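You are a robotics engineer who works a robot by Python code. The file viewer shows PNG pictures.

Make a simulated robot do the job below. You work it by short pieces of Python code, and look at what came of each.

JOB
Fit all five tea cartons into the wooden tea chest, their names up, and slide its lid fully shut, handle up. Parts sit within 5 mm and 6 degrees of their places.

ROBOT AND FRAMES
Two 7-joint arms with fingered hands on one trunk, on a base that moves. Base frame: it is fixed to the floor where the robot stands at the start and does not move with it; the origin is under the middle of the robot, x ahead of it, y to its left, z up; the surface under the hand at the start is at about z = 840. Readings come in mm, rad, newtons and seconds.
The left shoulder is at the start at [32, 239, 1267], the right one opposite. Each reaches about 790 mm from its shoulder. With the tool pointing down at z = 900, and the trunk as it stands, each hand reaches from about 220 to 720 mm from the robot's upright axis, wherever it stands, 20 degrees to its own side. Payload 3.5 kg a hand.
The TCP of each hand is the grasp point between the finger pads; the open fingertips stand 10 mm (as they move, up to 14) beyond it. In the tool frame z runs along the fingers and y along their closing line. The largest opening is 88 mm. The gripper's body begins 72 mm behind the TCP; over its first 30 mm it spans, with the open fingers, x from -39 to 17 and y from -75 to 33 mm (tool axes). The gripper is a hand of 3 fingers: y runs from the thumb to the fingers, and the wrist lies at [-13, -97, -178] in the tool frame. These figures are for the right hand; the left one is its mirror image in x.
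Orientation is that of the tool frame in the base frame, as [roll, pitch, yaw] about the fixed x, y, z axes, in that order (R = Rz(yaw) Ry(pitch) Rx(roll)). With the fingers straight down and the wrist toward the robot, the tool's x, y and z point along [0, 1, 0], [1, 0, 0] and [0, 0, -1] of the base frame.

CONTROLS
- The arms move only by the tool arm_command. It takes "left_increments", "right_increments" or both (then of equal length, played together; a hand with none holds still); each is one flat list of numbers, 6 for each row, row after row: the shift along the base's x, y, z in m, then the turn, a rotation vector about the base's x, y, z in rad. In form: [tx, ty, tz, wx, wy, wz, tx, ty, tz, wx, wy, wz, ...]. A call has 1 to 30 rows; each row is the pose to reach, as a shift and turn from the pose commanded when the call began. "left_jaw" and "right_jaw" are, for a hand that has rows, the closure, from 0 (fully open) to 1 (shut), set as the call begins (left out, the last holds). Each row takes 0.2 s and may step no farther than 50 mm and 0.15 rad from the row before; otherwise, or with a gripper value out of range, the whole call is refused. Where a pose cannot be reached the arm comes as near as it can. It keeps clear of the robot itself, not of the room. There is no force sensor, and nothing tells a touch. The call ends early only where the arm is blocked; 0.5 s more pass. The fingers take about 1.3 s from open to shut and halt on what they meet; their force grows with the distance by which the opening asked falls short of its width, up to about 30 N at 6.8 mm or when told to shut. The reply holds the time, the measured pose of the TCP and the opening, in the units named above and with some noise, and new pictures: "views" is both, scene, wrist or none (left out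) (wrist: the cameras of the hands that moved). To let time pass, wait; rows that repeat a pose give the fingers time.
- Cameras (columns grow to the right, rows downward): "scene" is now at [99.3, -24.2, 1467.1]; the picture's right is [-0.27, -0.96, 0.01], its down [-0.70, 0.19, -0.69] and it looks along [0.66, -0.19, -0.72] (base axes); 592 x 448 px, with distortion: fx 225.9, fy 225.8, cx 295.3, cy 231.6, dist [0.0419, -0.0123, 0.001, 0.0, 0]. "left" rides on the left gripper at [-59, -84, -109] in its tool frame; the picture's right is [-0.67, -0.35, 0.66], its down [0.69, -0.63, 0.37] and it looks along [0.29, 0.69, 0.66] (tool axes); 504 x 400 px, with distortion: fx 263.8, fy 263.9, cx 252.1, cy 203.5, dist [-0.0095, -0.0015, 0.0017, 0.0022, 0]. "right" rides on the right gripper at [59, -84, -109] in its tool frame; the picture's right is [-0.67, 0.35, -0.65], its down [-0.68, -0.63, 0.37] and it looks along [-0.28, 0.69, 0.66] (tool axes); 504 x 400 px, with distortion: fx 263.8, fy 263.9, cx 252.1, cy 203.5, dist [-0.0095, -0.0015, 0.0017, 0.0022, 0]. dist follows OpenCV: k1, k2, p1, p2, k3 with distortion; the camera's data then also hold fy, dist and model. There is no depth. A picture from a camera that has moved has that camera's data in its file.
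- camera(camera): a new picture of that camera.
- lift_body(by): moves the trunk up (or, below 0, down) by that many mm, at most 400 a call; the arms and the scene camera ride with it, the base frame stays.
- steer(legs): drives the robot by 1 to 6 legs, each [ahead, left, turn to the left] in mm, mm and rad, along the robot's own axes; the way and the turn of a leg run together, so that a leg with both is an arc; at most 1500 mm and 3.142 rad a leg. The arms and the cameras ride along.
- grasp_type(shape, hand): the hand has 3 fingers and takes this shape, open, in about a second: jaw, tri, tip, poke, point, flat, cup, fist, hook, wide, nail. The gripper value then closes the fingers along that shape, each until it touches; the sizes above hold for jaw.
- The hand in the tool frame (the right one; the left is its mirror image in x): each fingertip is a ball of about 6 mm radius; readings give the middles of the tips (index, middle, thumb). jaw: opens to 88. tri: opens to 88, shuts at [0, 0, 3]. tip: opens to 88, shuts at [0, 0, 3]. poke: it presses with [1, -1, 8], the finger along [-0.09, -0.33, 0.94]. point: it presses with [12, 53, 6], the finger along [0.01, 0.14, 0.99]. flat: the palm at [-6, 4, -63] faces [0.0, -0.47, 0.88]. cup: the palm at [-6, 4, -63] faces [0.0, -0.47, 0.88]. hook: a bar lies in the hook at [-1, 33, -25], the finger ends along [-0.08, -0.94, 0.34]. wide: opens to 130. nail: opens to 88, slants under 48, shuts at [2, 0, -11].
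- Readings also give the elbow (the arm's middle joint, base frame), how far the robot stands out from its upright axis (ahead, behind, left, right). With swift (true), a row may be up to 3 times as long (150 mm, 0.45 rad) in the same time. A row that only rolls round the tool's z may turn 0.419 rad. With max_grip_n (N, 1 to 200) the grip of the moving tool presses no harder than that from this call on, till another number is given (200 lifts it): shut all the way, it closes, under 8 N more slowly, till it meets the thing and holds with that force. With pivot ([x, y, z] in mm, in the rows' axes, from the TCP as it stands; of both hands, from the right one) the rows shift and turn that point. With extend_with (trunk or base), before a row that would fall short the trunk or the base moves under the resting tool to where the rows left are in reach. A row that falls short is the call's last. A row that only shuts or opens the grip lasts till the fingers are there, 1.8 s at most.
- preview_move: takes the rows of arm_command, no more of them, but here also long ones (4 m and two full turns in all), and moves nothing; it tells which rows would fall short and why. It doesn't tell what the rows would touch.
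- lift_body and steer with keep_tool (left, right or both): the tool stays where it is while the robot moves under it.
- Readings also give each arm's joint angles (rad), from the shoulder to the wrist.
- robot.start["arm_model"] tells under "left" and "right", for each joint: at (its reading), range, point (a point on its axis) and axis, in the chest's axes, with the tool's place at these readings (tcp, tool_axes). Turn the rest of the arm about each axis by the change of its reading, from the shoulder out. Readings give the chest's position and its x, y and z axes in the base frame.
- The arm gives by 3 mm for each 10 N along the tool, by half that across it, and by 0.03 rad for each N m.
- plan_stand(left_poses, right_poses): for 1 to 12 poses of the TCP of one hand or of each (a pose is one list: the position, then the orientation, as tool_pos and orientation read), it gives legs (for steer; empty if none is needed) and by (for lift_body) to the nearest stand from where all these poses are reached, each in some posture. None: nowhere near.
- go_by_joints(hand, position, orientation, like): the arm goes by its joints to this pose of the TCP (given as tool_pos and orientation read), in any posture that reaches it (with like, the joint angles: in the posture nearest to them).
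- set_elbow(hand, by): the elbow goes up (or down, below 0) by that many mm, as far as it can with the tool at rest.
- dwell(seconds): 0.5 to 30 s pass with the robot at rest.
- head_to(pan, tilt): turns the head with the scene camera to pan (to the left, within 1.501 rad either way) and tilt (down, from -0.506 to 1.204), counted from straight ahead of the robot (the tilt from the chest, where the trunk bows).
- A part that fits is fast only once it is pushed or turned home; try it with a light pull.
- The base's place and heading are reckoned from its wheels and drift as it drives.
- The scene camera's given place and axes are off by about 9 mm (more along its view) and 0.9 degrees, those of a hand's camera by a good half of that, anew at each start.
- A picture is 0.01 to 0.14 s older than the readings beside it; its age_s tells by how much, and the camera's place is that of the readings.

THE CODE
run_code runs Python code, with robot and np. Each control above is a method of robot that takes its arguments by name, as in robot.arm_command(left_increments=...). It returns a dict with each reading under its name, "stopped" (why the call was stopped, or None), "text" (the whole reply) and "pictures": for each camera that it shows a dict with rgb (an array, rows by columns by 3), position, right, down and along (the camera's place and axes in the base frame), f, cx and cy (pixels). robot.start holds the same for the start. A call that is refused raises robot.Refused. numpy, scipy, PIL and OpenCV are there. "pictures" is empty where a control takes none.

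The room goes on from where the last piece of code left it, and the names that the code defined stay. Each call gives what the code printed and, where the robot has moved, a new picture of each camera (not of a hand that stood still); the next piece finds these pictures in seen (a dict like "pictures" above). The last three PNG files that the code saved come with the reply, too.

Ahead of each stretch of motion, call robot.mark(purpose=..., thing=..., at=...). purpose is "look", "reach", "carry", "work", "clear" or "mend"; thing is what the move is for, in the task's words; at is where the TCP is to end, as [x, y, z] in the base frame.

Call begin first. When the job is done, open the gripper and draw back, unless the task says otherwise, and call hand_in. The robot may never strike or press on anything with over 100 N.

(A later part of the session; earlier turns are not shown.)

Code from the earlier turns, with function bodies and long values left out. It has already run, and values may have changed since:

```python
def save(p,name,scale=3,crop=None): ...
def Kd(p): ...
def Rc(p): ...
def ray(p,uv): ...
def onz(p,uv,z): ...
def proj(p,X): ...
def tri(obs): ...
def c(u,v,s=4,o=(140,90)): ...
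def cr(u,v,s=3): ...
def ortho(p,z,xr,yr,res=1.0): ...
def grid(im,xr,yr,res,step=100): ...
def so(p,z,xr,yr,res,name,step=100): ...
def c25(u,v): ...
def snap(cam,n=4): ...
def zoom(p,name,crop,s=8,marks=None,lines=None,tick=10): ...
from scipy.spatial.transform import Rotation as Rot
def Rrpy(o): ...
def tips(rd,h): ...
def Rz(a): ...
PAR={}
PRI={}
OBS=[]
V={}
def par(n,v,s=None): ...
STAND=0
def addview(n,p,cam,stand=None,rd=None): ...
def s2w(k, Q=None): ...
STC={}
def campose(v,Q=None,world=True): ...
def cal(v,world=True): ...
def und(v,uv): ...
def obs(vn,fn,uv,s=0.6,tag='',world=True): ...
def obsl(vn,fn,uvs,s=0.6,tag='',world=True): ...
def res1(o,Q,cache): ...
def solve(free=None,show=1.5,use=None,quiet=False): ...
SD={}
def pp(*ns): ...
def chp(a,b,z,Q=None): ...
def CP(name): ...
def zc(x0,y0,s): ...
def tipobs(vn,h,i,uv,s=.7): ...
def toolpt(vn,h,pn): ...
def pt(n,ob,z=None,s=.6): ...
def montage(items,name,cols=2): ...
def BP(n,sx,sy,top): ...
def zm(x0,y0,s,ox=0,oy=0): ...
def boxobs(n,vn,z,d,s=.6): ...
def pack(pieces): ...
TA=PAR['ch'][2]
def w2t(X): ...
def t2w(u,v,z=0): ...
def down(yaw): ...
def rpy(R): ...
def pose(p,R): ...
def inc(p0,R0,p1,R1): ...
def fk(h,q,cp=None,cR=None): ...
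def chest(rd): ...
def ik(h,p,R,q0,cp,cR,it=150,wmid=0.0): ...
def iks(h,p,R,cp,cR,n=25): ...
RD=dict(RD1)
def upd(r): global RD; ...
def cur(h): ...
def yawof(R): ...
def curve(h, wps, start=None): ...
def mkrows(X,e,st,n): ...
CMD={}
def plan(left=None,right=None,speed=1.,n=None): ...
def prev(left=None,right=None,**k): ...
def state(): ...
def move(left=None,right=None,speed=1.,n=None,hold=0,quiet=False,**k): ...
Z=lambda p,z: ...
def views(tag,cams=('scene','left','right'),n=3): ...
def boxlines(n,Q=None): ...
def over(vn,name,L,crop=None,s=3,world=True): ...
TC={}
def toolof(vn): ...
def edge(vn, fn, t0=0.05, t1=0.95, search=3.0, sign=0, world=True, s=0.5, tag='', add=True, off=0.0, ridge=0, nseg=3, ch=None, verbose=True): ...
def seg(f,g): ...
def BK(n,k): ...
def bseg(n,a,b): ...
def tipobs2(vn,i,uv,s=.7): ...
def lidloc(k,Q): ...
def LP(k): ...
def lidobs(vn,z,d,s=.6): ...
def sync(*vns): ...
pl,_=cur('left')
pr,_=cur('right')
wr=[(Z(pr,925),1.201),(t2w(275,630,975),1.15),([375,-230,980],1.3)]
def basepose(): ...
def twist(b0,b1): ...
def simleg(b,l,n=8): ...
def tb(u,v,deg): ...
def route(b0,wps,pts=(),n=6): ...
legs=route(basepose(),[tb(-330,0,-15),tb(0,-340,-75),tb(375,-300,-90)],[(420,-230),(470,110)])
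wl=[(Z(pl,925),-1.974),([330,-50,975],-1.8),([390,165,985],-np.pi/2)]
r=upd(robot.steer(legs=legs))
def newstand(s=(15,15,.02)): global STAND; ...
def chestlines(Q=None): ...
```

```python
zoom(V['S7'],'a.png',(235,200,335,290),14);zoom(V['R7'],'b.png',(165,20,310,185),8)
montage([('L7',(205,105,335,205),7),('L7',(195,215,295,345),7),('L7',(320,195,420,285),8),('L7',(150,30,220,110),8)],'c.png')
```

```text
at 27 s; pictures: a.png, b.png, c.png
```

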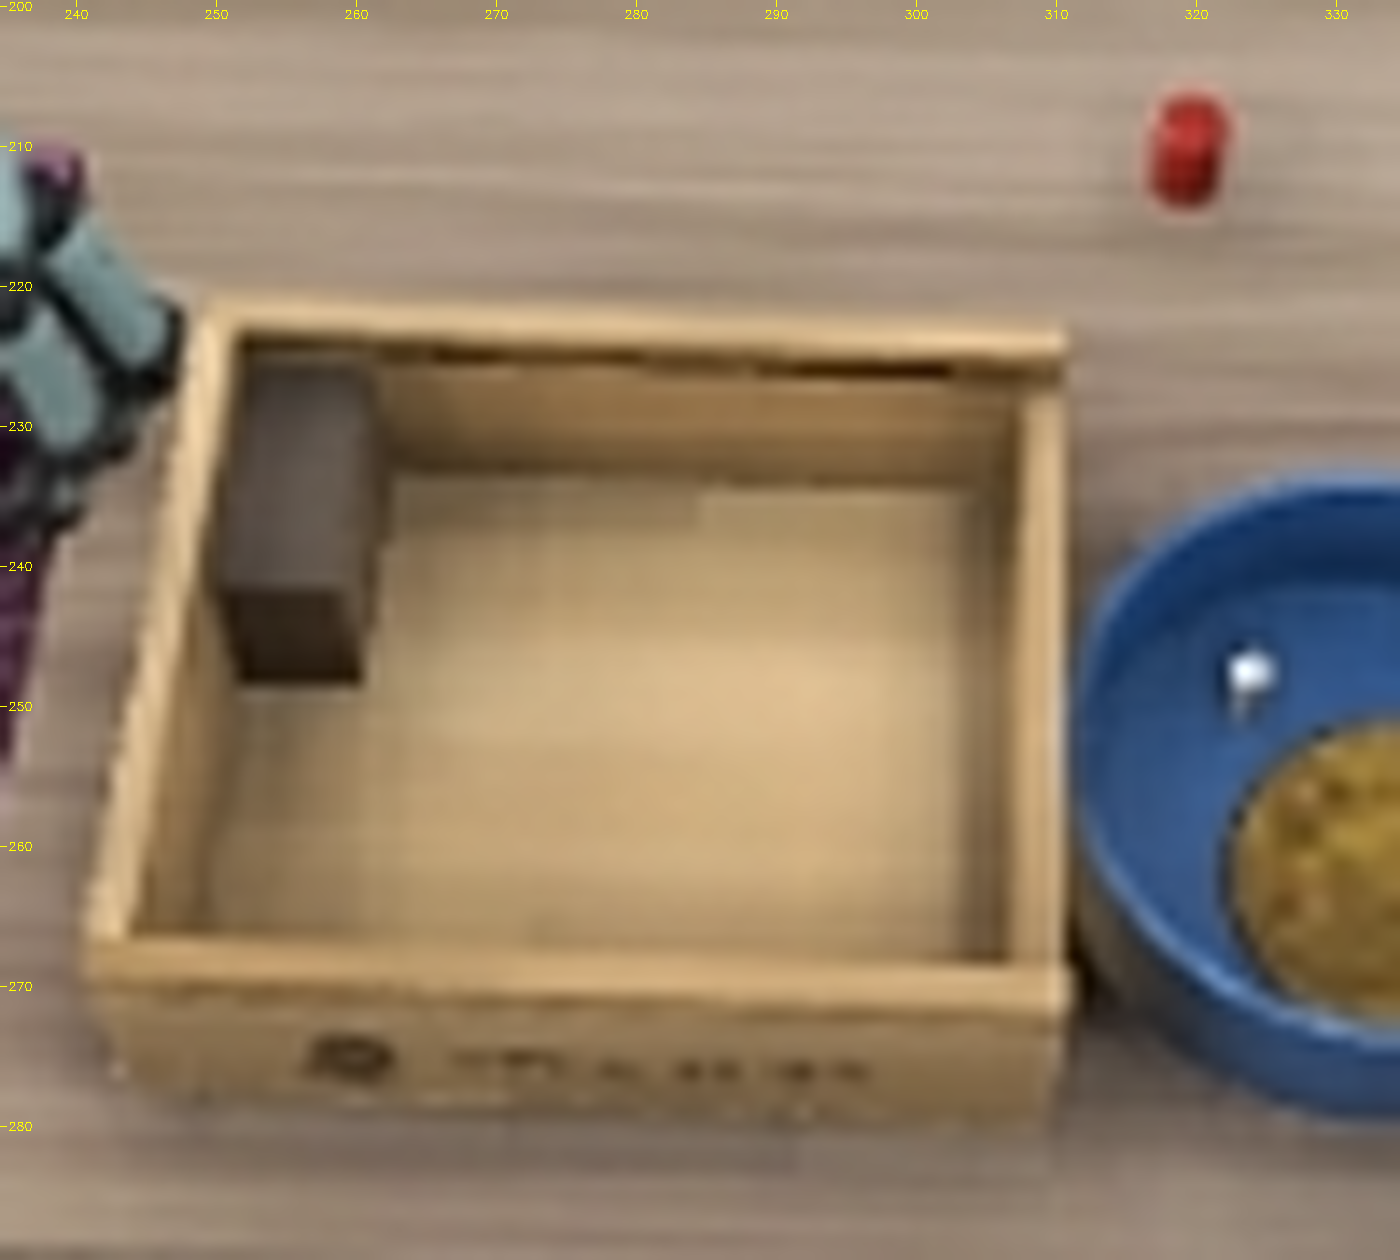

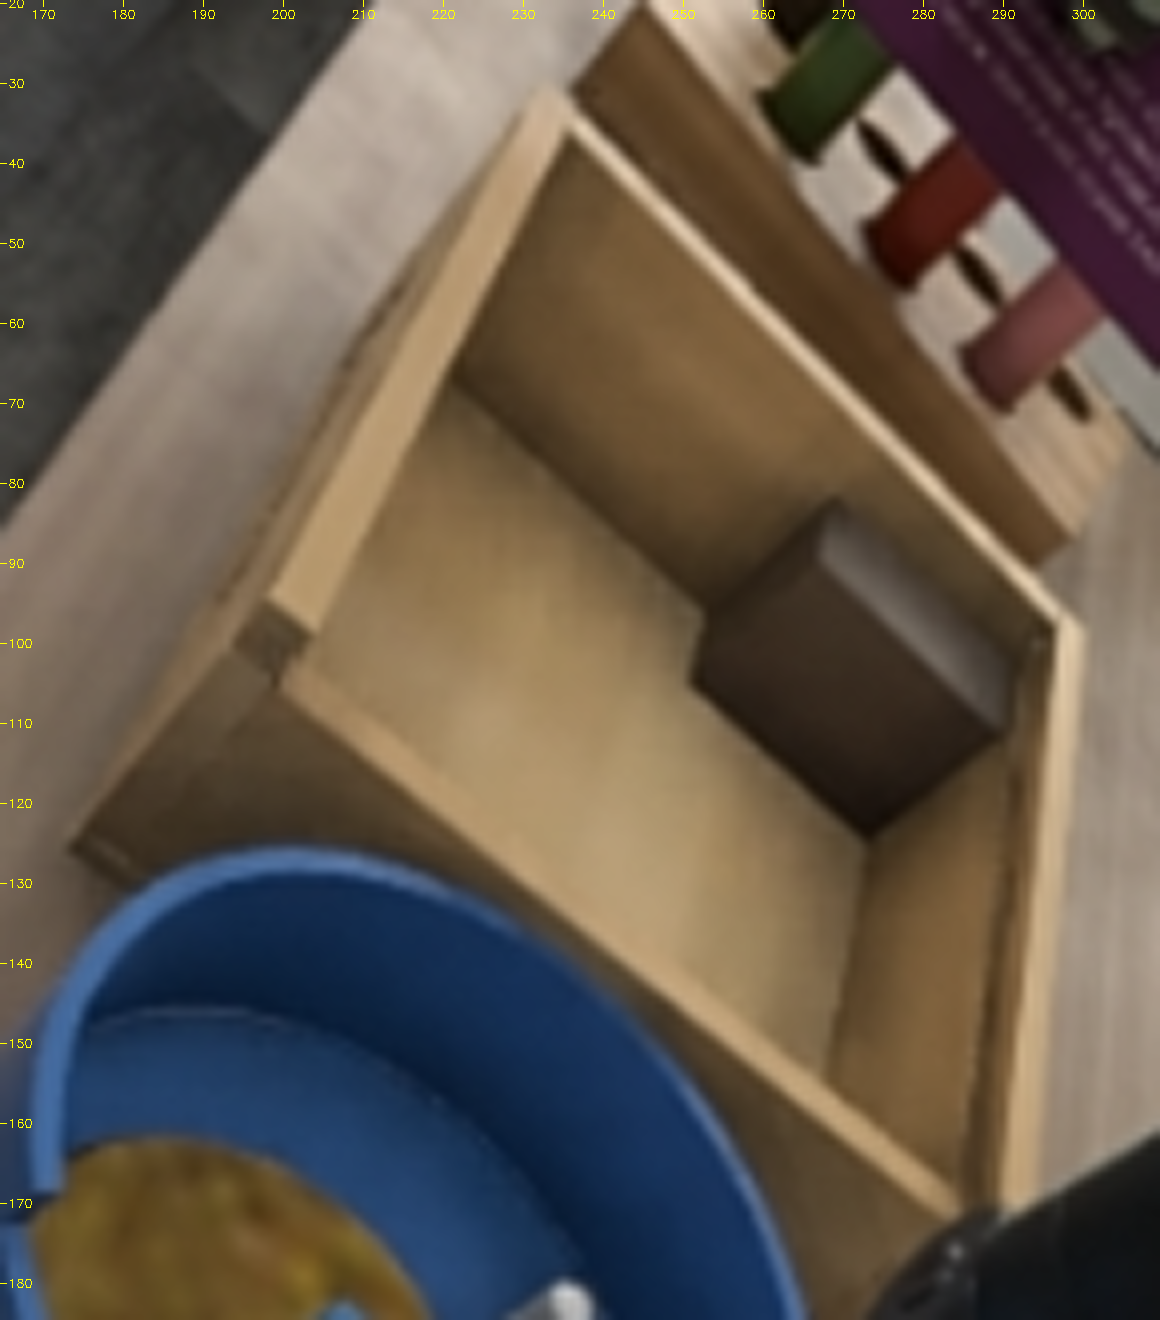

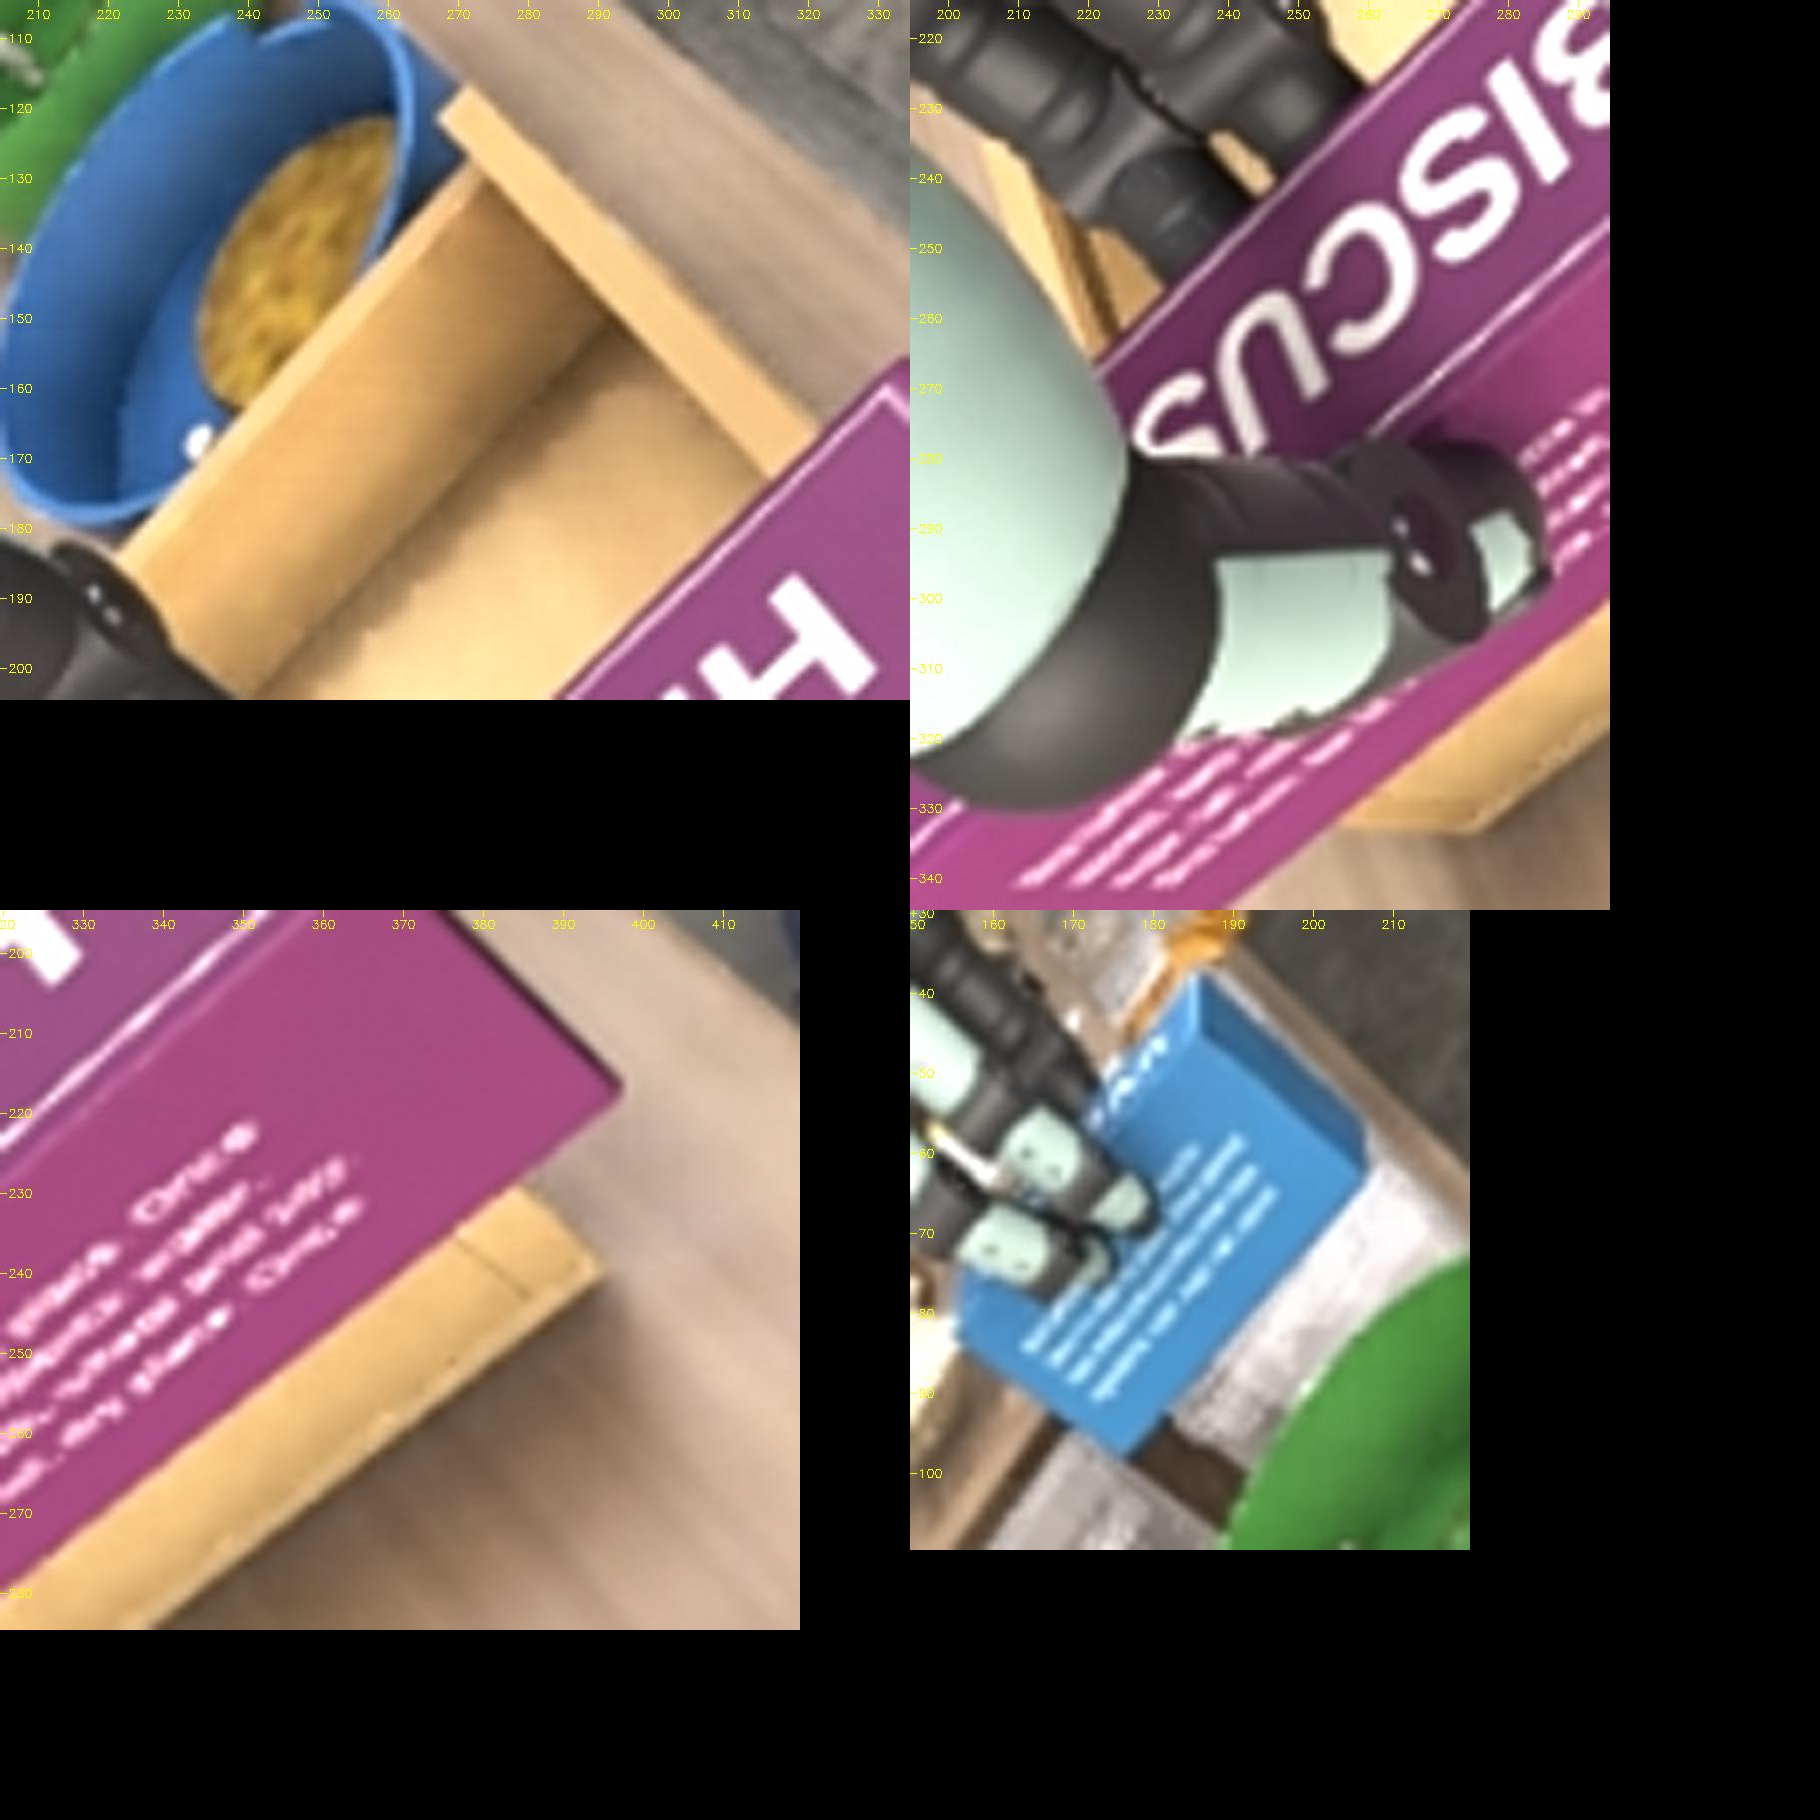

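```python
TCN={'left':(TC['left'][0],np.array([-59,-84,-109.])),'right':(TC['right'][0],np.array([59,-84,-109.]))}
WCAM=0.5
def prep(v):
    h=v['cam']
    if h=='scene':
        if 'v_'+v['name'] not in PAR: par('v_'+v['name'],np.zeros(6),[.8,.8,.8,.002,.002,.002])
        return
    A,b=TCN[h];R1_=v['R0']@A.T;t1=v['position']-R1_@b;R2=Rrpy(v['rd'][h+'_orientation']);t2=np.array(v['rd'][h+'_tool_pos'])
    v['Rt']=R2@Rot.from_rotvec(Rot.from_matrix(R2.T@R1_).as_rotvec()*WCAM).as_matrix();v['tt']=t2+(t1-t2)*WCAM
    if 'v_'+v['name'] not in PAR: par('v_'+v['name'],np.zeros(6),[.7,.7,.7,.002,.002,.002])
def rv(w):
    th=np.sqrt(w@w);K=np.array([[0,-w[2],w[1]],[w[2],0,-w[0]],[-w[1],w[0],0]])
    return np.eye(3)+K if th<1e-9 else np.eye(3)+np.sin(th)/th*K+(1-np.cos(th))/th**2*K@K
def toolpose(v,Q=None,world=True):
    Q=PAR if Q is None else Q
    if isinstance(v,str): v=V[v]
    d=Q['v_'+v['name']];R=rv(d[3:])@v['Rt'];t=v['tt']+d[:3]
    if world: A,b=s2w(v['stand'],Q);R=A@R;t=A@t+b
    return R,t
def campose(v,Q=None,world=True):
    Q=PAR if Q is None else Q
    d=Q[v['cam']]
    if v['cam']=='scene':
        e=Q['v_'+v['name']];R=rv(e[3:])@v['R0']@rv(d[3:]);o=v['position']+v['R0']@d[:3]+e[:3]
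        if world is True: A,t=s2w(v['stand'],Q);R=A@R;o=A@o+t
        return R,o
    A,b=TCN[v['cam']];Rc_=A@rv(d[3:]);oc=b+A@d[:3]
    if world=='tool': return Rc_,oc
    R,t=toolpose(v,Q,world);return R@Rc_,R@oc+t
_add=addview
def addview(n,p,cam,stand=None,rd=None):
    q=_add(n,p,cam,stand,rd);prep(q);return q
for v in V.values(): prep(v)
old=[o for o in OBS if o['v'][0] in 'LR' and o['tag'].startswith(('tip','dot'))]
for o in old:
    h=V[o['v']]['cam'];o['world']='tool'
    if o['tag'].startswith('tip'): X=np.array(V[o['v']]['rd'][h+'_fingertips'][int(o['tag'][-1])]);o['fn']=lambda Q,X=X:X
    else: o['fn']=lambda Q,n=o['tag'],m=np.array([1 if h=='right' else -1,1,1.]):Q[n]*m
OBS[:]=[o for o in OBS if not(o['tag'] in('tipright2','tipleft2') and o['v'][0]!='S')]
def solve(free=None,show=1.5,use=None,quiet=False,it=12):
    O=[o for o in OBS if use is None or use(o)]
    class Spy(dict):
        def __getitem__(s,k): s.seen.add(k);return dict.__getitem__(s,k)
    for o in O:
        if 'dep' not in o: q=Spy(PAR);q.seen=set();res1(o,q,{});o['dep']=q.seen
    used=set().union(*[o['dep'] for o in O])
    names=[n for n in PAR if (free is None or n in free) and n in used]
    O=[o for o in O if o['dep']&set(names)]
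    idx={};i=0
    for n in names: idx[n]=np.arange(i,i+len(PAR[n]));i+=len(PAR[n])
    N=i;ps=np.concatenate([PRI[n][1] for n in names]);pm=np.concatenate([PRI[n][0] for n in names])
    for k in range(it):
        cache={};rs=[res1(o,PAR,cache)/o['s'] for o in O];st_=np.r_[0,np.cumsum([len(x) for x in rs])];J=np.zeros((st_[-1],N))
        for n in names:
            dep=[j for j,o in enumerate(O) if n in o['dep']]
            for m in range(len(PAR[n])):
                Q=dict(PAR);x=PAR[n].copy();x[m]+=1e-5;Q[n]=x;cache={}
                for j in dep: J[st_[j]:st_[j+1],idx[n][m]]=(res1(O[j],Q,cache)/O[j]['s']-rs[j])/1e-5
        rr=np.concatenate(rs);w=1/np.sqrt(1+rr**2/4);x=np.concatenate([PAR[n] for n in names])
        Hs=J.T@(J*w[:,None])+np.diag(1/ps**2);g=J.T@(rr*w)+(x-pm)/ps**2;dx=-np.linalg.solve(Hs,g)
        for n in names: PAR[n]=PAR[n]+dx[idx[n]]
        if abs(dx@g)<.02: break
    sd=np.sqrt(np.diag(np.linalg.inv(Hs)));SD.update({n:sd[idx[n]] for n in names})
    cache={}
    if not quiet:
        for o in O:
            e=res1(o,PAR,cache)
            if np.abs(e).max()>show: print('  res',o['v'],o['tag'],np.round(e,1))
    print('cost %.1f prior %.1f n %d it %d'%((rr**2*w).sum(),(((x-pm)/ps)**2).sum(),len(rr),k))
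# chest: lip width and groove
par('lip',[8.,55.],[2,3])  # lip width, z of the lip's underside
_CP=CP
def CP(name):
    if not isinstance(name,str): return seg(CP(name[0]),CP(name[1])) if len(name)==2 else (lambda Q:np.array([CP(n)(Q) for n in name]))
    if name[0]=='p':  # pNLt, pFRb: lip's inner edge, top / underside
        def f(Q):
            L,W,H=Q['chd'][:3];return chp(L/2*(1 if name[1]=='F' else -1),(W/2-Q['lip'][0])*(1 if name[2]=='L' else -1),H if name[3]=='t' else Q['lip'][1],Q)
        return f
    return _CP(name)
def chobs(vn,z,d,s=.6):
    for n,q in d.items(): obs(vn,CP(n),z(*q),s,n)
chobs('S7',zm(235,200,14),dict(FRt=(205,295),NRt=(1068,325),NLt=(1072,1015),FLt=(80,978),bNLb=(362,686),bFLb=(240,684),bNLt=(338,588),bFLt=(218,586),NLb=(1052,1122),bNRb=(393,473)))
obs('S7',lambda Q:Q['pin'],zm(235,200,14)(1250,671),.6,'pin');obs('S7',lambda Q:Q['cap'],zm(235,200,14)(1192,127),.6,'cap');obs('S7',lambda Q:Q['signc'],zm(150,130,5)(822,337),.6,'signc')
chobs('R7',zm(165,20,8),dict(FLt=(545,83),NLt=(270,597),pNLt=(315,632),NLb=(68,850),FRt=(1086,625),bNLb=(688,680),bNLt=(817,548),bFLt=(836,497),bNRb=(868,840),bNRt=(1002,735),bFLb=(705,612),lNL=(280,688)))
chobs('L7',zm(205,105,7),dict(NLt=(469,85),pNLt=(436,118)));chobs('L7',zm(195,215,7,910),dict(FRb=(1478,832)));chobs('L7',zm(320,195,8,0,910),dict(FLb=(606,1275)))
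obsl('L7',CP(('lNL','lNR')),[zm(205,105,7)(462,160),zm(205,105,7)(120,548)],tag='low')
obsl('L7',CP(('NLi','NRi')),[zm(205,105,7)(612,322),zm(205,105,7)(255,692)],1.,tag='floorN')
lidobs('S7',zm(150,130,5),dict(FLt=(987,42),FRt=(1152,78),NRb=(1110,224),NLb=(922,180)),.8)
for w_ in (0,1,.5):
    WCAM=w_
    for v in V.values(): prep(v)
    print(w_,end=' ');solve(quiet=True)
solve();pp('scene','left','right','zt','st1','ch','chd','lip','blk','lidd')
```

```text
0 cost 117.6 prior 26.8 n 450 it 3
1 cost 120.0 prior 30.0 n 450 it 3
0.5 cost 117.4 prior 24.5 n 450 it 2
cost 117.4 prior 24.5 n 450 it 0
scene [ 3.328  -2.5644 -0.7417 -0.004   0.025   0.0104] +- [1.284 1.529 1.122 0.002 0.002 0.002]
left [ 1.3966 -4.0729  0.6493 -0.     -0.0062  0.006 ] +- [0.504 0.546 0.82  0.003 0.003 0.002]
right [ 1.8391  2.3118  3.9668 -0.0005 -0.0033  0.    ] +- [0.406 0.424 0.859 0.002 0.002 0.002]
zt [841.734] +- [0.721]
st1 [ 9.06   1.135 -0.   ] +- [1.562 1.047 0.003]
ch [691.519   8.26   -0.344] +- [0.85  0.629 0.002]
chd [184.878 155.964  60.699   8.356   5.816  50.39    7.779] +- [0.607 0.448 0.547 0.393 0.723 0.622 0.445]
lip [ 7.493 55.   ] +- [0.549 3.   ]
blk [26.676 55.265 40.543] +- [0.608 0.487 0.542]
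lidd [190.1   146.284   4.654  12.212  14.89  144.869] +- [1.075 0.839 0.624 0.433 0.617 0.826]
at 27 s; pictures: none, as the robot has not moved
```

```python
def HK(hn,n,k):
    # corner of a held carton in the tool frame; k = (+/- tool x)(+/- tool y)(t/b)
    sx=1 if k[0]=='+' else -1;sy=1 if k[1]=='+' else -1
    def f(Q):
        l,w,h=Q[n+'_d'];d=Q[hn]
        if n=='green': l,w=w,l
        return rv(d[3:])@np.array([sx*l/2,sy*w/2,0 if k[2]=='t' else h])+d[:3]
    return f
def hseg(hn,n,a,b): return seg(HK(hn,n,a),HK(hn,n,b))
def HW(vn,hn,n,k):
    f=HK(hn,n,k)
    def g(Q):
        R,t=toolpose(vn,Q);return R@f(Q)+t
    return g
def hlines(hn,n,vn=None):
    g=(lambda k:HK(hn,n,k)(PAR)) if vn is None else (lambda k:HW(vn,hn,n,k)(PAR))
    top=[g(k+'t') for k in('++','+-','--','-+','++')];bot=[g(k+'b') for k in('++','+-','--','-+','++')]
    return [np.array(top),np.array(bot)]+[np.array([a,b]) for a,b in zip(top[:4],bot[:4])]
# table-top views of the two cartons just before the grip
edge('L4',bseg('purple','NRt','FRt'),.03,.45,tag='pRt');edge('L4',bseg('purple','NLb','FLb'),.05,.5,tag='pLb');edge('L4',bseg('purple','NRt','NLt'),.15,.85,4,tag='pNt',nseg=2);edge('L4',bseg('purple','NLt','NLb'),.15,.85,4,tag='pNv',nseg=2)
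edge('L4',bseg('purple','FLt','FLb'),.1,.8,tag='pFv',nseg=2);edge('L4',bseg('purple','FLt','FRt'),.1,.45,1.5,tag='pFt',nseg=1)
edge('R4',bseg('blue','NLt','FLt'),.05,.6,tag='bLt');edge('R4',bseg('blue','NRb','FRb'),.05,.7,tag='bRb');edge('R4',bseg('blue','NRt','FRt'),.05,.85,3,tag='bRt',ch=[0,.5,.5],sign=-1);edge('R4',bseg('blue','NLt','NLb'),.15,.85,tag='bNv',nseg=2)
par('hp',[1,-2,-4.5,0,0,0],[5,2,5,.05,.05,.05]);par('hb',[0,-2,-5.5,0,0,0],[5,2,5,.05,.05,.05])
z=zm(0,0,3)
for k,q in {'-+t':(1002,466),'--t':(1103,560),'--b':(1195,652),'+-t':(546,1059),'+-b':(698,1053)}.items(): obs('L7',HK('hp','purple',k),z(*q),1.,'hp'+k,'tool')
for k,q in {'++t':(623,548),'+-t':(543,645),'+-b':(436,721),'--b':(737,980),'--t':(892,960)}.items():
    if k!='--t': obs('R7',HK('hb','blue',k),z(*q),1.,'hb'+k,'tool')
z=zm(150,30,8,910,910)
for k,q in {'++t':(1198,1032),'++b':(1370,1178),'-+b':(1125,1461),'+-t':(1200,968),'-+t':(955,1338)}.items(): obs('L7',HW('R7','hb','blue',k),z(*q),.8,'hbL'+k)
for k,q in {'++b':(932,199),'++t':(995,145)}.items(): obs('R7',HW('L7','hp','purple',k),zm(0,0,3)(*q),1.,'hpR'+k)
solve(quiet=True)
def purple_edges(vn,hn='hp'):
    T=dict(world='tool',s=.4)
    edge(vn,hseg(hn,'purple','-+t','++t'),.03,.28,2,tag='h+t',**T);edge(vn,hseg(hn,'purple','--b','+-b'),.03,.5,2,tag='h-b',**T);edge(vn,hseg(hn,'purple','--b','+-b'),.85,.98,2,tag='h-b2',nseg=1,**T)
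    edge(vn,hseg(hn,'purple','-+t','--t'),.15,.85,2,tag='hNt',nseg=2,**T);edge(vn,hseg(hn,'purple','--t','--b'),.15,.85,2,tag='hNv',nseg=2,**T)
    edge(vn,hseg(hn,'purple','+-t','+-b'),.1,.85,2,tag='hFv',nseg=2,**T);edge(vn,hseg(hn,'purple','+-t','++t'),.1,.7,1.2,tag='hFt',nseg=2,**T)
def blue_edges(vn,hn='hb'):
    T=dict(world='tool',s=.4)
    edge(vn,hseg(hn,'blue','++t','-+t'),.03,.35,2,tag='h+t',nseg=2,**T);edge(vn,hseg(hn,'blue','+-b','--b'),.03,.55,2,tag='h-b',**T);edge(vn,hseg(hn,'blue','+-b','--b'),.8,.98,2,tag='h-b2',nseg=1,**T)
    edge(vn,hseg(hn,'blue','++t','++b'),.15,.85,2,tag='hNv',nseg=2,**T);edge(vn,hseg(hn,'blue','++b','+-b'),.15,.85,2,tag='hNb',nseg=2,**T);edge(vn,hseg(hn,'blue','+-t','--t'),.05,.55,2,tag='h-t',ch=[0,.5,.5],sign=-1,**T)
    edge(vn,hseg(hn,'blue','--b','--t'),.1,.6,2,tag='hFv',nseg=2,**T)
purple_edges('L7');blue_edges('R7')
for vn,L in {'R7':[('NLt','FLt',.05,.9),('pNLt','pFLt',.05,.9),('FLt','FRt',.1,.9),('FLti','FRti',.1,.9),('lNL','lNR',.05,.9),('lNLi','lNRi',.3,.9),('NRt','FRt',.2,.9),('pNRt','pFRt',.15,.9),('bNLb','bNRb',.1,.9),('bNLb','bNLt',.1,.9),('NRi','FRi',.45,.8)],
             'L7':[('NLt','FLt',.03,.45),('pNLt','pFLt',.05,.45),('lNL','lNR',.1,.7),('FLb','FRb',.05,.9)],
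             'S7':[('NLt','FLt',.05,.95),('pNLt','pFLt',.15,.9),('FLt','FRt',.05,.7),('FLti','FRti',.1,.9),('NRt','FRt',.05,.95),('pNRt','pFRt',.05,.9),('lNL','lNR',.3,.8)]}.items():
    for a,b,t0,t1 in L: edge(vn,CP((a,b)),t0,t1,1.3,tag=a+b,s=.4,nseg=2)
solve(show=1.2);pp('scene','left','right','zt','st1','ch','chd','lip','blk','hp','hb','purple_d','blue_d')
over('L7','a.png',hlines('hp','purple'),(150,130,420,370),5,world='tool');over('R7','b.png',hlines('hb','blue'),(120,150,340,340),6,world='tool')
```

```text
L4 pRt [-1.1, -0.9, -0.8] [66, 64, 69]
   L4 pLb [-1.0, -0.9, -0.8] [23, 24, 24]
   L4 pNt [-1.7, -1.8] [50, 50]
   L4 pNv [-1.4, -1.3] [36, 31]
   L4 pFv [0.6, 0.5] [41, 36]
   L4 pFt [-0.8] [24]
   R4 bLt [0.5, 1.9, 1.6] [36, 40, 29]
   R4 bRb [0.1, -0.1, -0.3] [5, 6, 5]
   R4 bRt [] []
   R4 bNv [-0.4, -0.4] [21, 20]
cost 129.1 prior 26.4 n 503 it 2
   L7 h+t [-0.9, -0.9, 0.7] [75, 76, 78]
   L7 h-b [-0.4, -0.2, 0.0] [52, 59, 58]
   L7 h-b2 [0.4] [45]
   L7 hNt [-0.6, -0.6] [49, 51]
   L7 hNv [-0.3, -0.3] [75, 80]
   L7 hFv [-0.1, 0.0] [46, 63]
   L7 hFt [-0.7, -0.7] [59, 78]
   R7 h+t [0.7, 0.5] [34, 34]
   R7 h-b [0.6, 0.8, 0.8] [9, 17, 16]
   R7 h-b2 [-0.1] [12]
   R7 hNv [0.7, 0.3] [21, 3]
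   R7 hNb [0.9, 0.6] [8, 11]
   R7 h-t [0.7, 0.5] [23, 20]
   R7 hFv [0.0, 0.1] [49, 49]
   R7 NLtFLt [-0.4, -0.4] [26, 22]
   R7 pNLtpFLt [-0.1, -0.2] [37, 55]
   R7 FLtFRt [0.0, -0.1] [77, 73]
   R7 FLtiFRti [0.2, 0.2] [56, 65]
   R7 lNLlNR [0.4, 0.2] [43, 52]
   R7 lNLilNRi [0.0, 0.1] [3, 31]
   R7 NRtFRt [0.1, 0.1] [14, 22]
   R7 pNRtpFRt [0.0, -0.3] [46, 58]
   R7 bNLbbNRb [0.5, 0.5] [44, 35]
   R7 bNLbbNLt [0.1] [4]
   R7 NRiFRi [0.1, 0.0] [21, 14]
   L7 NLtFLt [-0.4, -1.2] [41, 25]
   L7 pNLtpFLt [0.3, 0.3] [63, 75]
   L7 lNLlNR [0.1, 0.0] [66, 62]
   L7 FLbFRb [0.0, 0.0] [59, 44]
   S7 NLtFLt [-0.2, -0.3] [38, 36]
   S7 pNLtpFLt [-0.1, -0.1] [19, 22]
   S7 FLtFRt [-0.2, -0.1] [45, 38]
   S7 FLtiFRti [-0.1, 0.0] [48, 74]
   S7 NRtFRt [] []
   S7 pNRtpFRt [-0.4, -0.3] [74, 74]
   S7 lNLlNR [0.0, 0.0] [78, 72]
  res S2 FLi [-1.4 -0.1]
  res L3 lidFRt [ 0.2 -1.2]
  res R7 bNLt [0.1 1.3]
cost 153.8 prior 26.3 n 573 it 2
scene [ 3.497  -2.6534 -0.4968 -0.0043  0.0247  0.0103] +- [1.249 1.448 1.029 0.002 0.002 0.002]
left [ 1.1632 -3.9616  1.0265  0.0004 -0.0051  0.0051] +- [0.428 0.49  0.678 0.002 0.002 0.002]
right [ 1.9234  2.4139  4.2786  0.0002 -0.0036  0.0001] +- [0.349 0.392 0.722 0.002 0.002 0.002]
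zt [841.612] +- [0.559]
st1 [ 9.476  0.87  -0.   ] +- [1.37  0.958 0.002]
ch [691.74    8.42   -0.343] +- [0.768 0.588 0.002]
chd [184.961 156.188  60.68    8.456   5.785  50.299   7.93 ] +- [0.491 0.391 0.501 0.355 0.638 0.49  0.36 ]
lip [ 7.925 55.   ] +- [0.242 3.   ]
blk [26.868 55.179 40.695] +- [0.556 0.43  0.499]
hp [ 1.095 -2.444 -5.17  -0.009 -0.018  0.017] +- [0.344 0.544 0.567 0.008 0.006 0.004]
hb [-1.415 -2.519 -5.429  0.014  0.009  0.012] +- [0.433 0.611 0.724 0.008 0.006 0.005]
purple_d [137.891  25.282  41.43 ] +- [0.47  0.235 0.425]
blue_d [82.506 25.527 40.774] +- [0.399 0.279 0.447]
at 27 s; pictures: a.png, b.png
```

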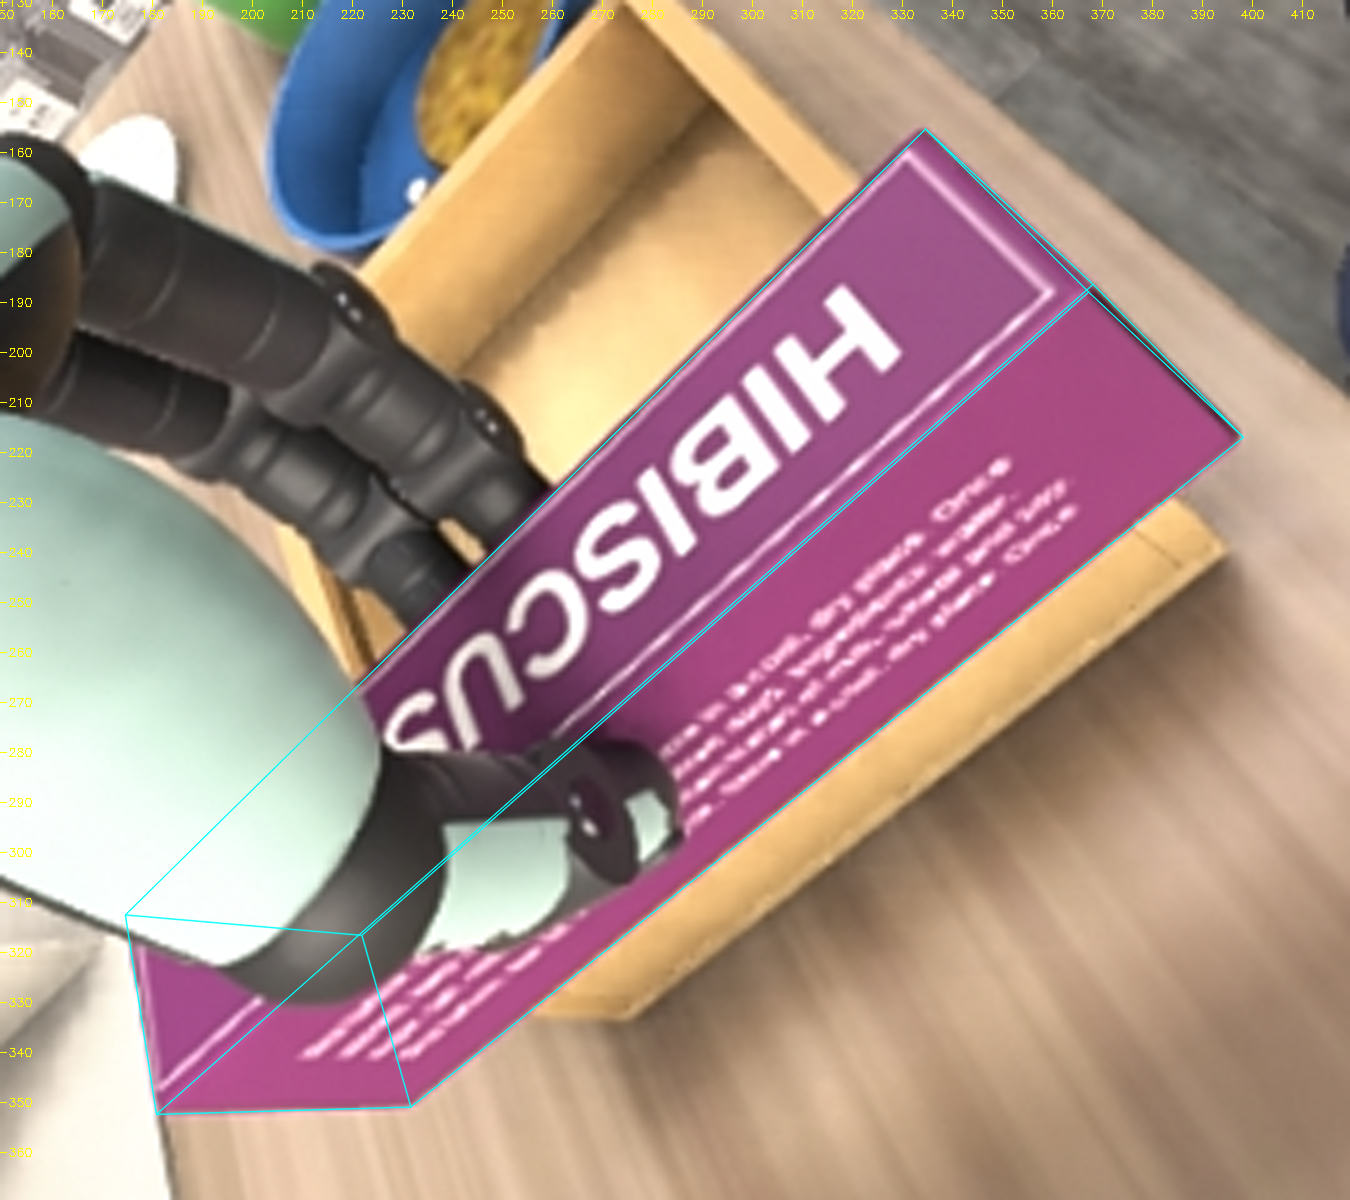

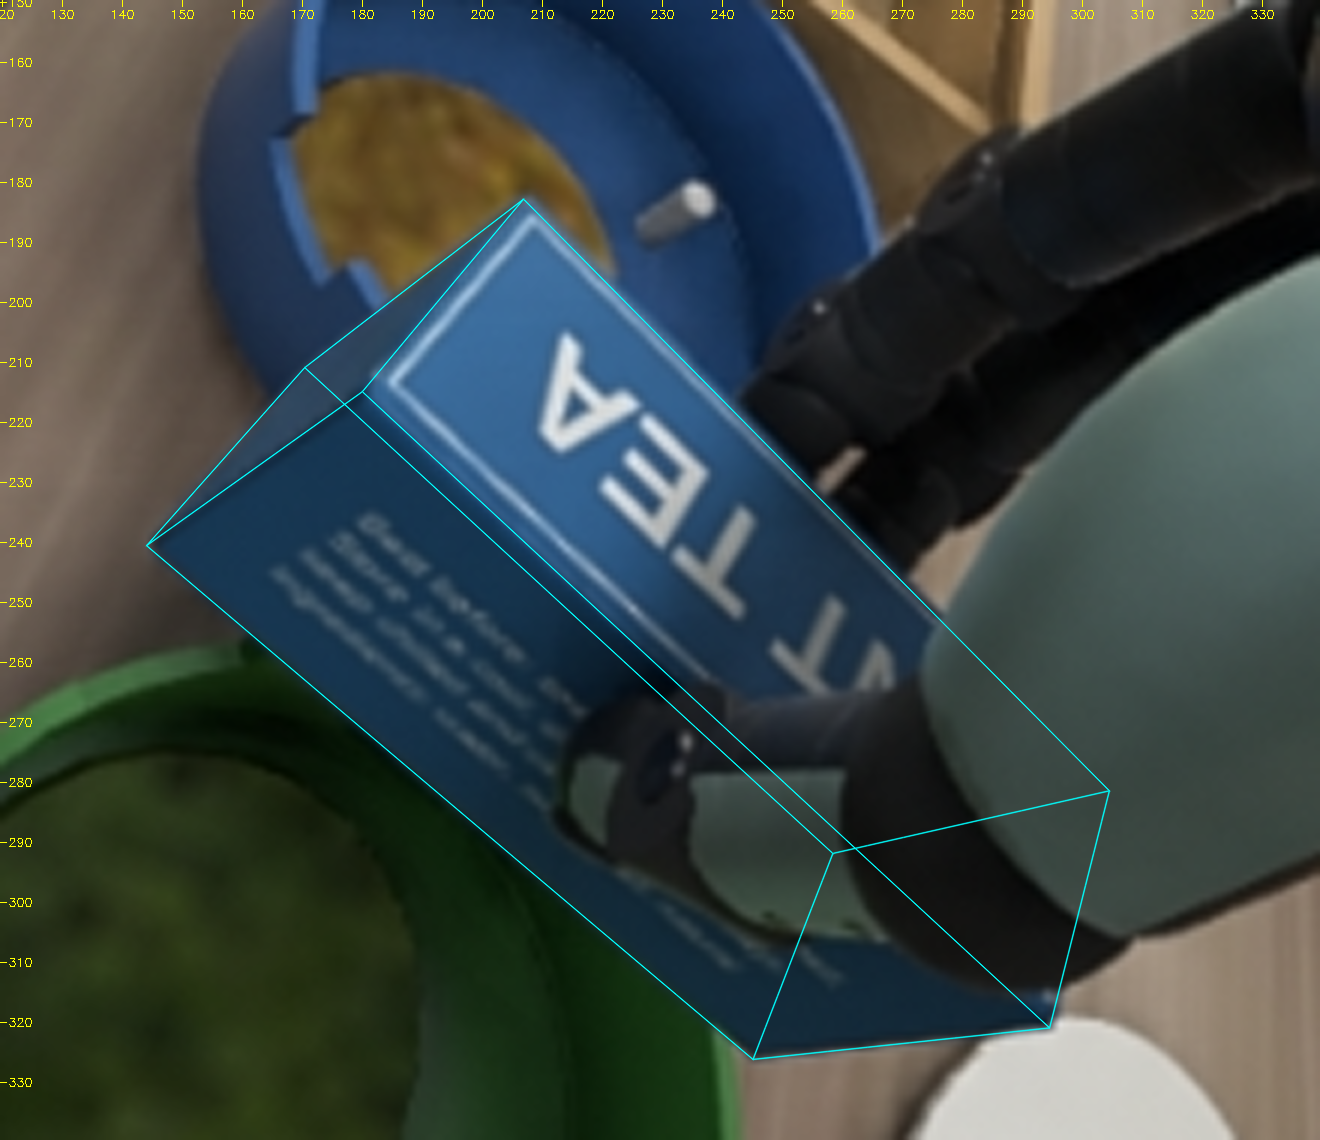

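```python
def w2o(p,R=None):
    A,t=s2w(STAND);return (A.T@(p-t),A.T@R) if R is not None else A.T@(p-t)
def want(hn,n,a,b,zb,ydir):
    # tool pose (odometry frame) that puts the held carton level, centre at (a,b), underside zb over the table
    Rb=down(PAR['ch'][2]+ydir);top=chp(a,b,zb+PAR[n+'_d'][2]);d=PAR[hn];Rt=Rb@rv(d[3:]).T
    return w2o(top-Rt@d[:3],Rt)
def sync(*vns):
    for vn in vns: R,t=toolpose(vn,None,False);CMD[V[vn]['cam']]=(t,R)
def w2c(X): return (np.array(X)-chp(0,0,0))@Rz(PAR['ch'][2])
def where(vn,hn,n):
    B=w2c([HW(vn,hn,n,k+'b')(PAR) for k in('++','+-','--','-+')]);T=w2c([HW(vn,hn,n,k+'t')(PAR) for k in('++','+-','--','-+')])
    print(n,'bottom',B.round(1).tolist(),'mid',B.mean(0),'top mid',T.mean(0))
sync('L7','R7')
p1,R1_=want('hp','purple',-67,0,66,np.pi)
wl=[(p1+[0,0,22]+(cur('left')[0]-p1)*[.25,.25,0],R1_),(p1,R1_)]
prev(left=wl,speed=.7)
robot.mark(purpose="carry",thing="hibiscus tea carton into the tea chest",at=[float(x) for x in p1])
r=move(left=wl,speed=.7);views('8')
where('L8','hp','purple')
def chestlines2():
    g=lambda *n:np.array([CP(k)(PAR) for k in n])
    return [g('NLt','FLt','FRt','NRt','pNRt','pFRt'),g('NLt','pNLt','pFLt'),g('FLti','FRti'),g('lNL','lNR','lNRi','lNLi','lNL'),g('NLi','FLi','FRi','NRi','NLi'),g('bFLt','bNLt','bNRt'),g('bFLb','bNLb','bNRb'),g('bNLt','bNLb')]
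over('L8','a.png',chestlines2()+hlines('hp','purple','L8'),(150,110,504,400),4);over('R8','b.png',chestlines2()+hlines('hp','purple','L8'),(165,20,335,185),8);over('S8','c.png',chestlines2()+hlines('hp','purple','L8'),(235,195,335,290),12)
```

```text
8 rows; every row is in reach
left fingertips at the last pose, as now bent (base frame): [[607.0, 41.0, 939.0], [601.0, 26.0, 940.0], [636.0, 25.0, 941.0]]
left err [-0.2 -1.2 -0. ] [ 0.004  0.001 -0.002]
["left joints allow a turn about the tool's z of: [4.014, -1.745]"]
left [617.1  30.6 943.8] yaw 2.813 tilt [0.007 0.015 0.   ] w 19.2 q [0.759, 0.393, -0.775, 1.667, 1.569, -1.518, -0.112] el [977.5, 71.2, 1067.8]
right [425.1 130.7 981.2] yaw -0.606 tilt [-0.002 -0.     0.   ] w 18.8 q [0.253, 0.483, 0.066, 2.026, 1.946, -2.244, 0.014] el [372.8, 420.3, 1010.8]
t 29.0 base [770.0, 411.1, -1.903] chest [772.0, 426.1, 1264.9] [-0.326, -0.9446, -0.0388] trunk [-340.0, 115.0] out [472.0, 239.0, 377.0, 445.0]
purple bottom [[-80.0, -69.6, 65.5], [-54.7, -69.6, 65.4], [-54.5, 68.3, 65.9], [-79.8, 68.3, 65.9]] mid [-67.2  -0.6  65.7] top mid [-67.1  -0.8 107.1]
at 29 s; pictures: scene, left, a.png, b.png, c.png
```

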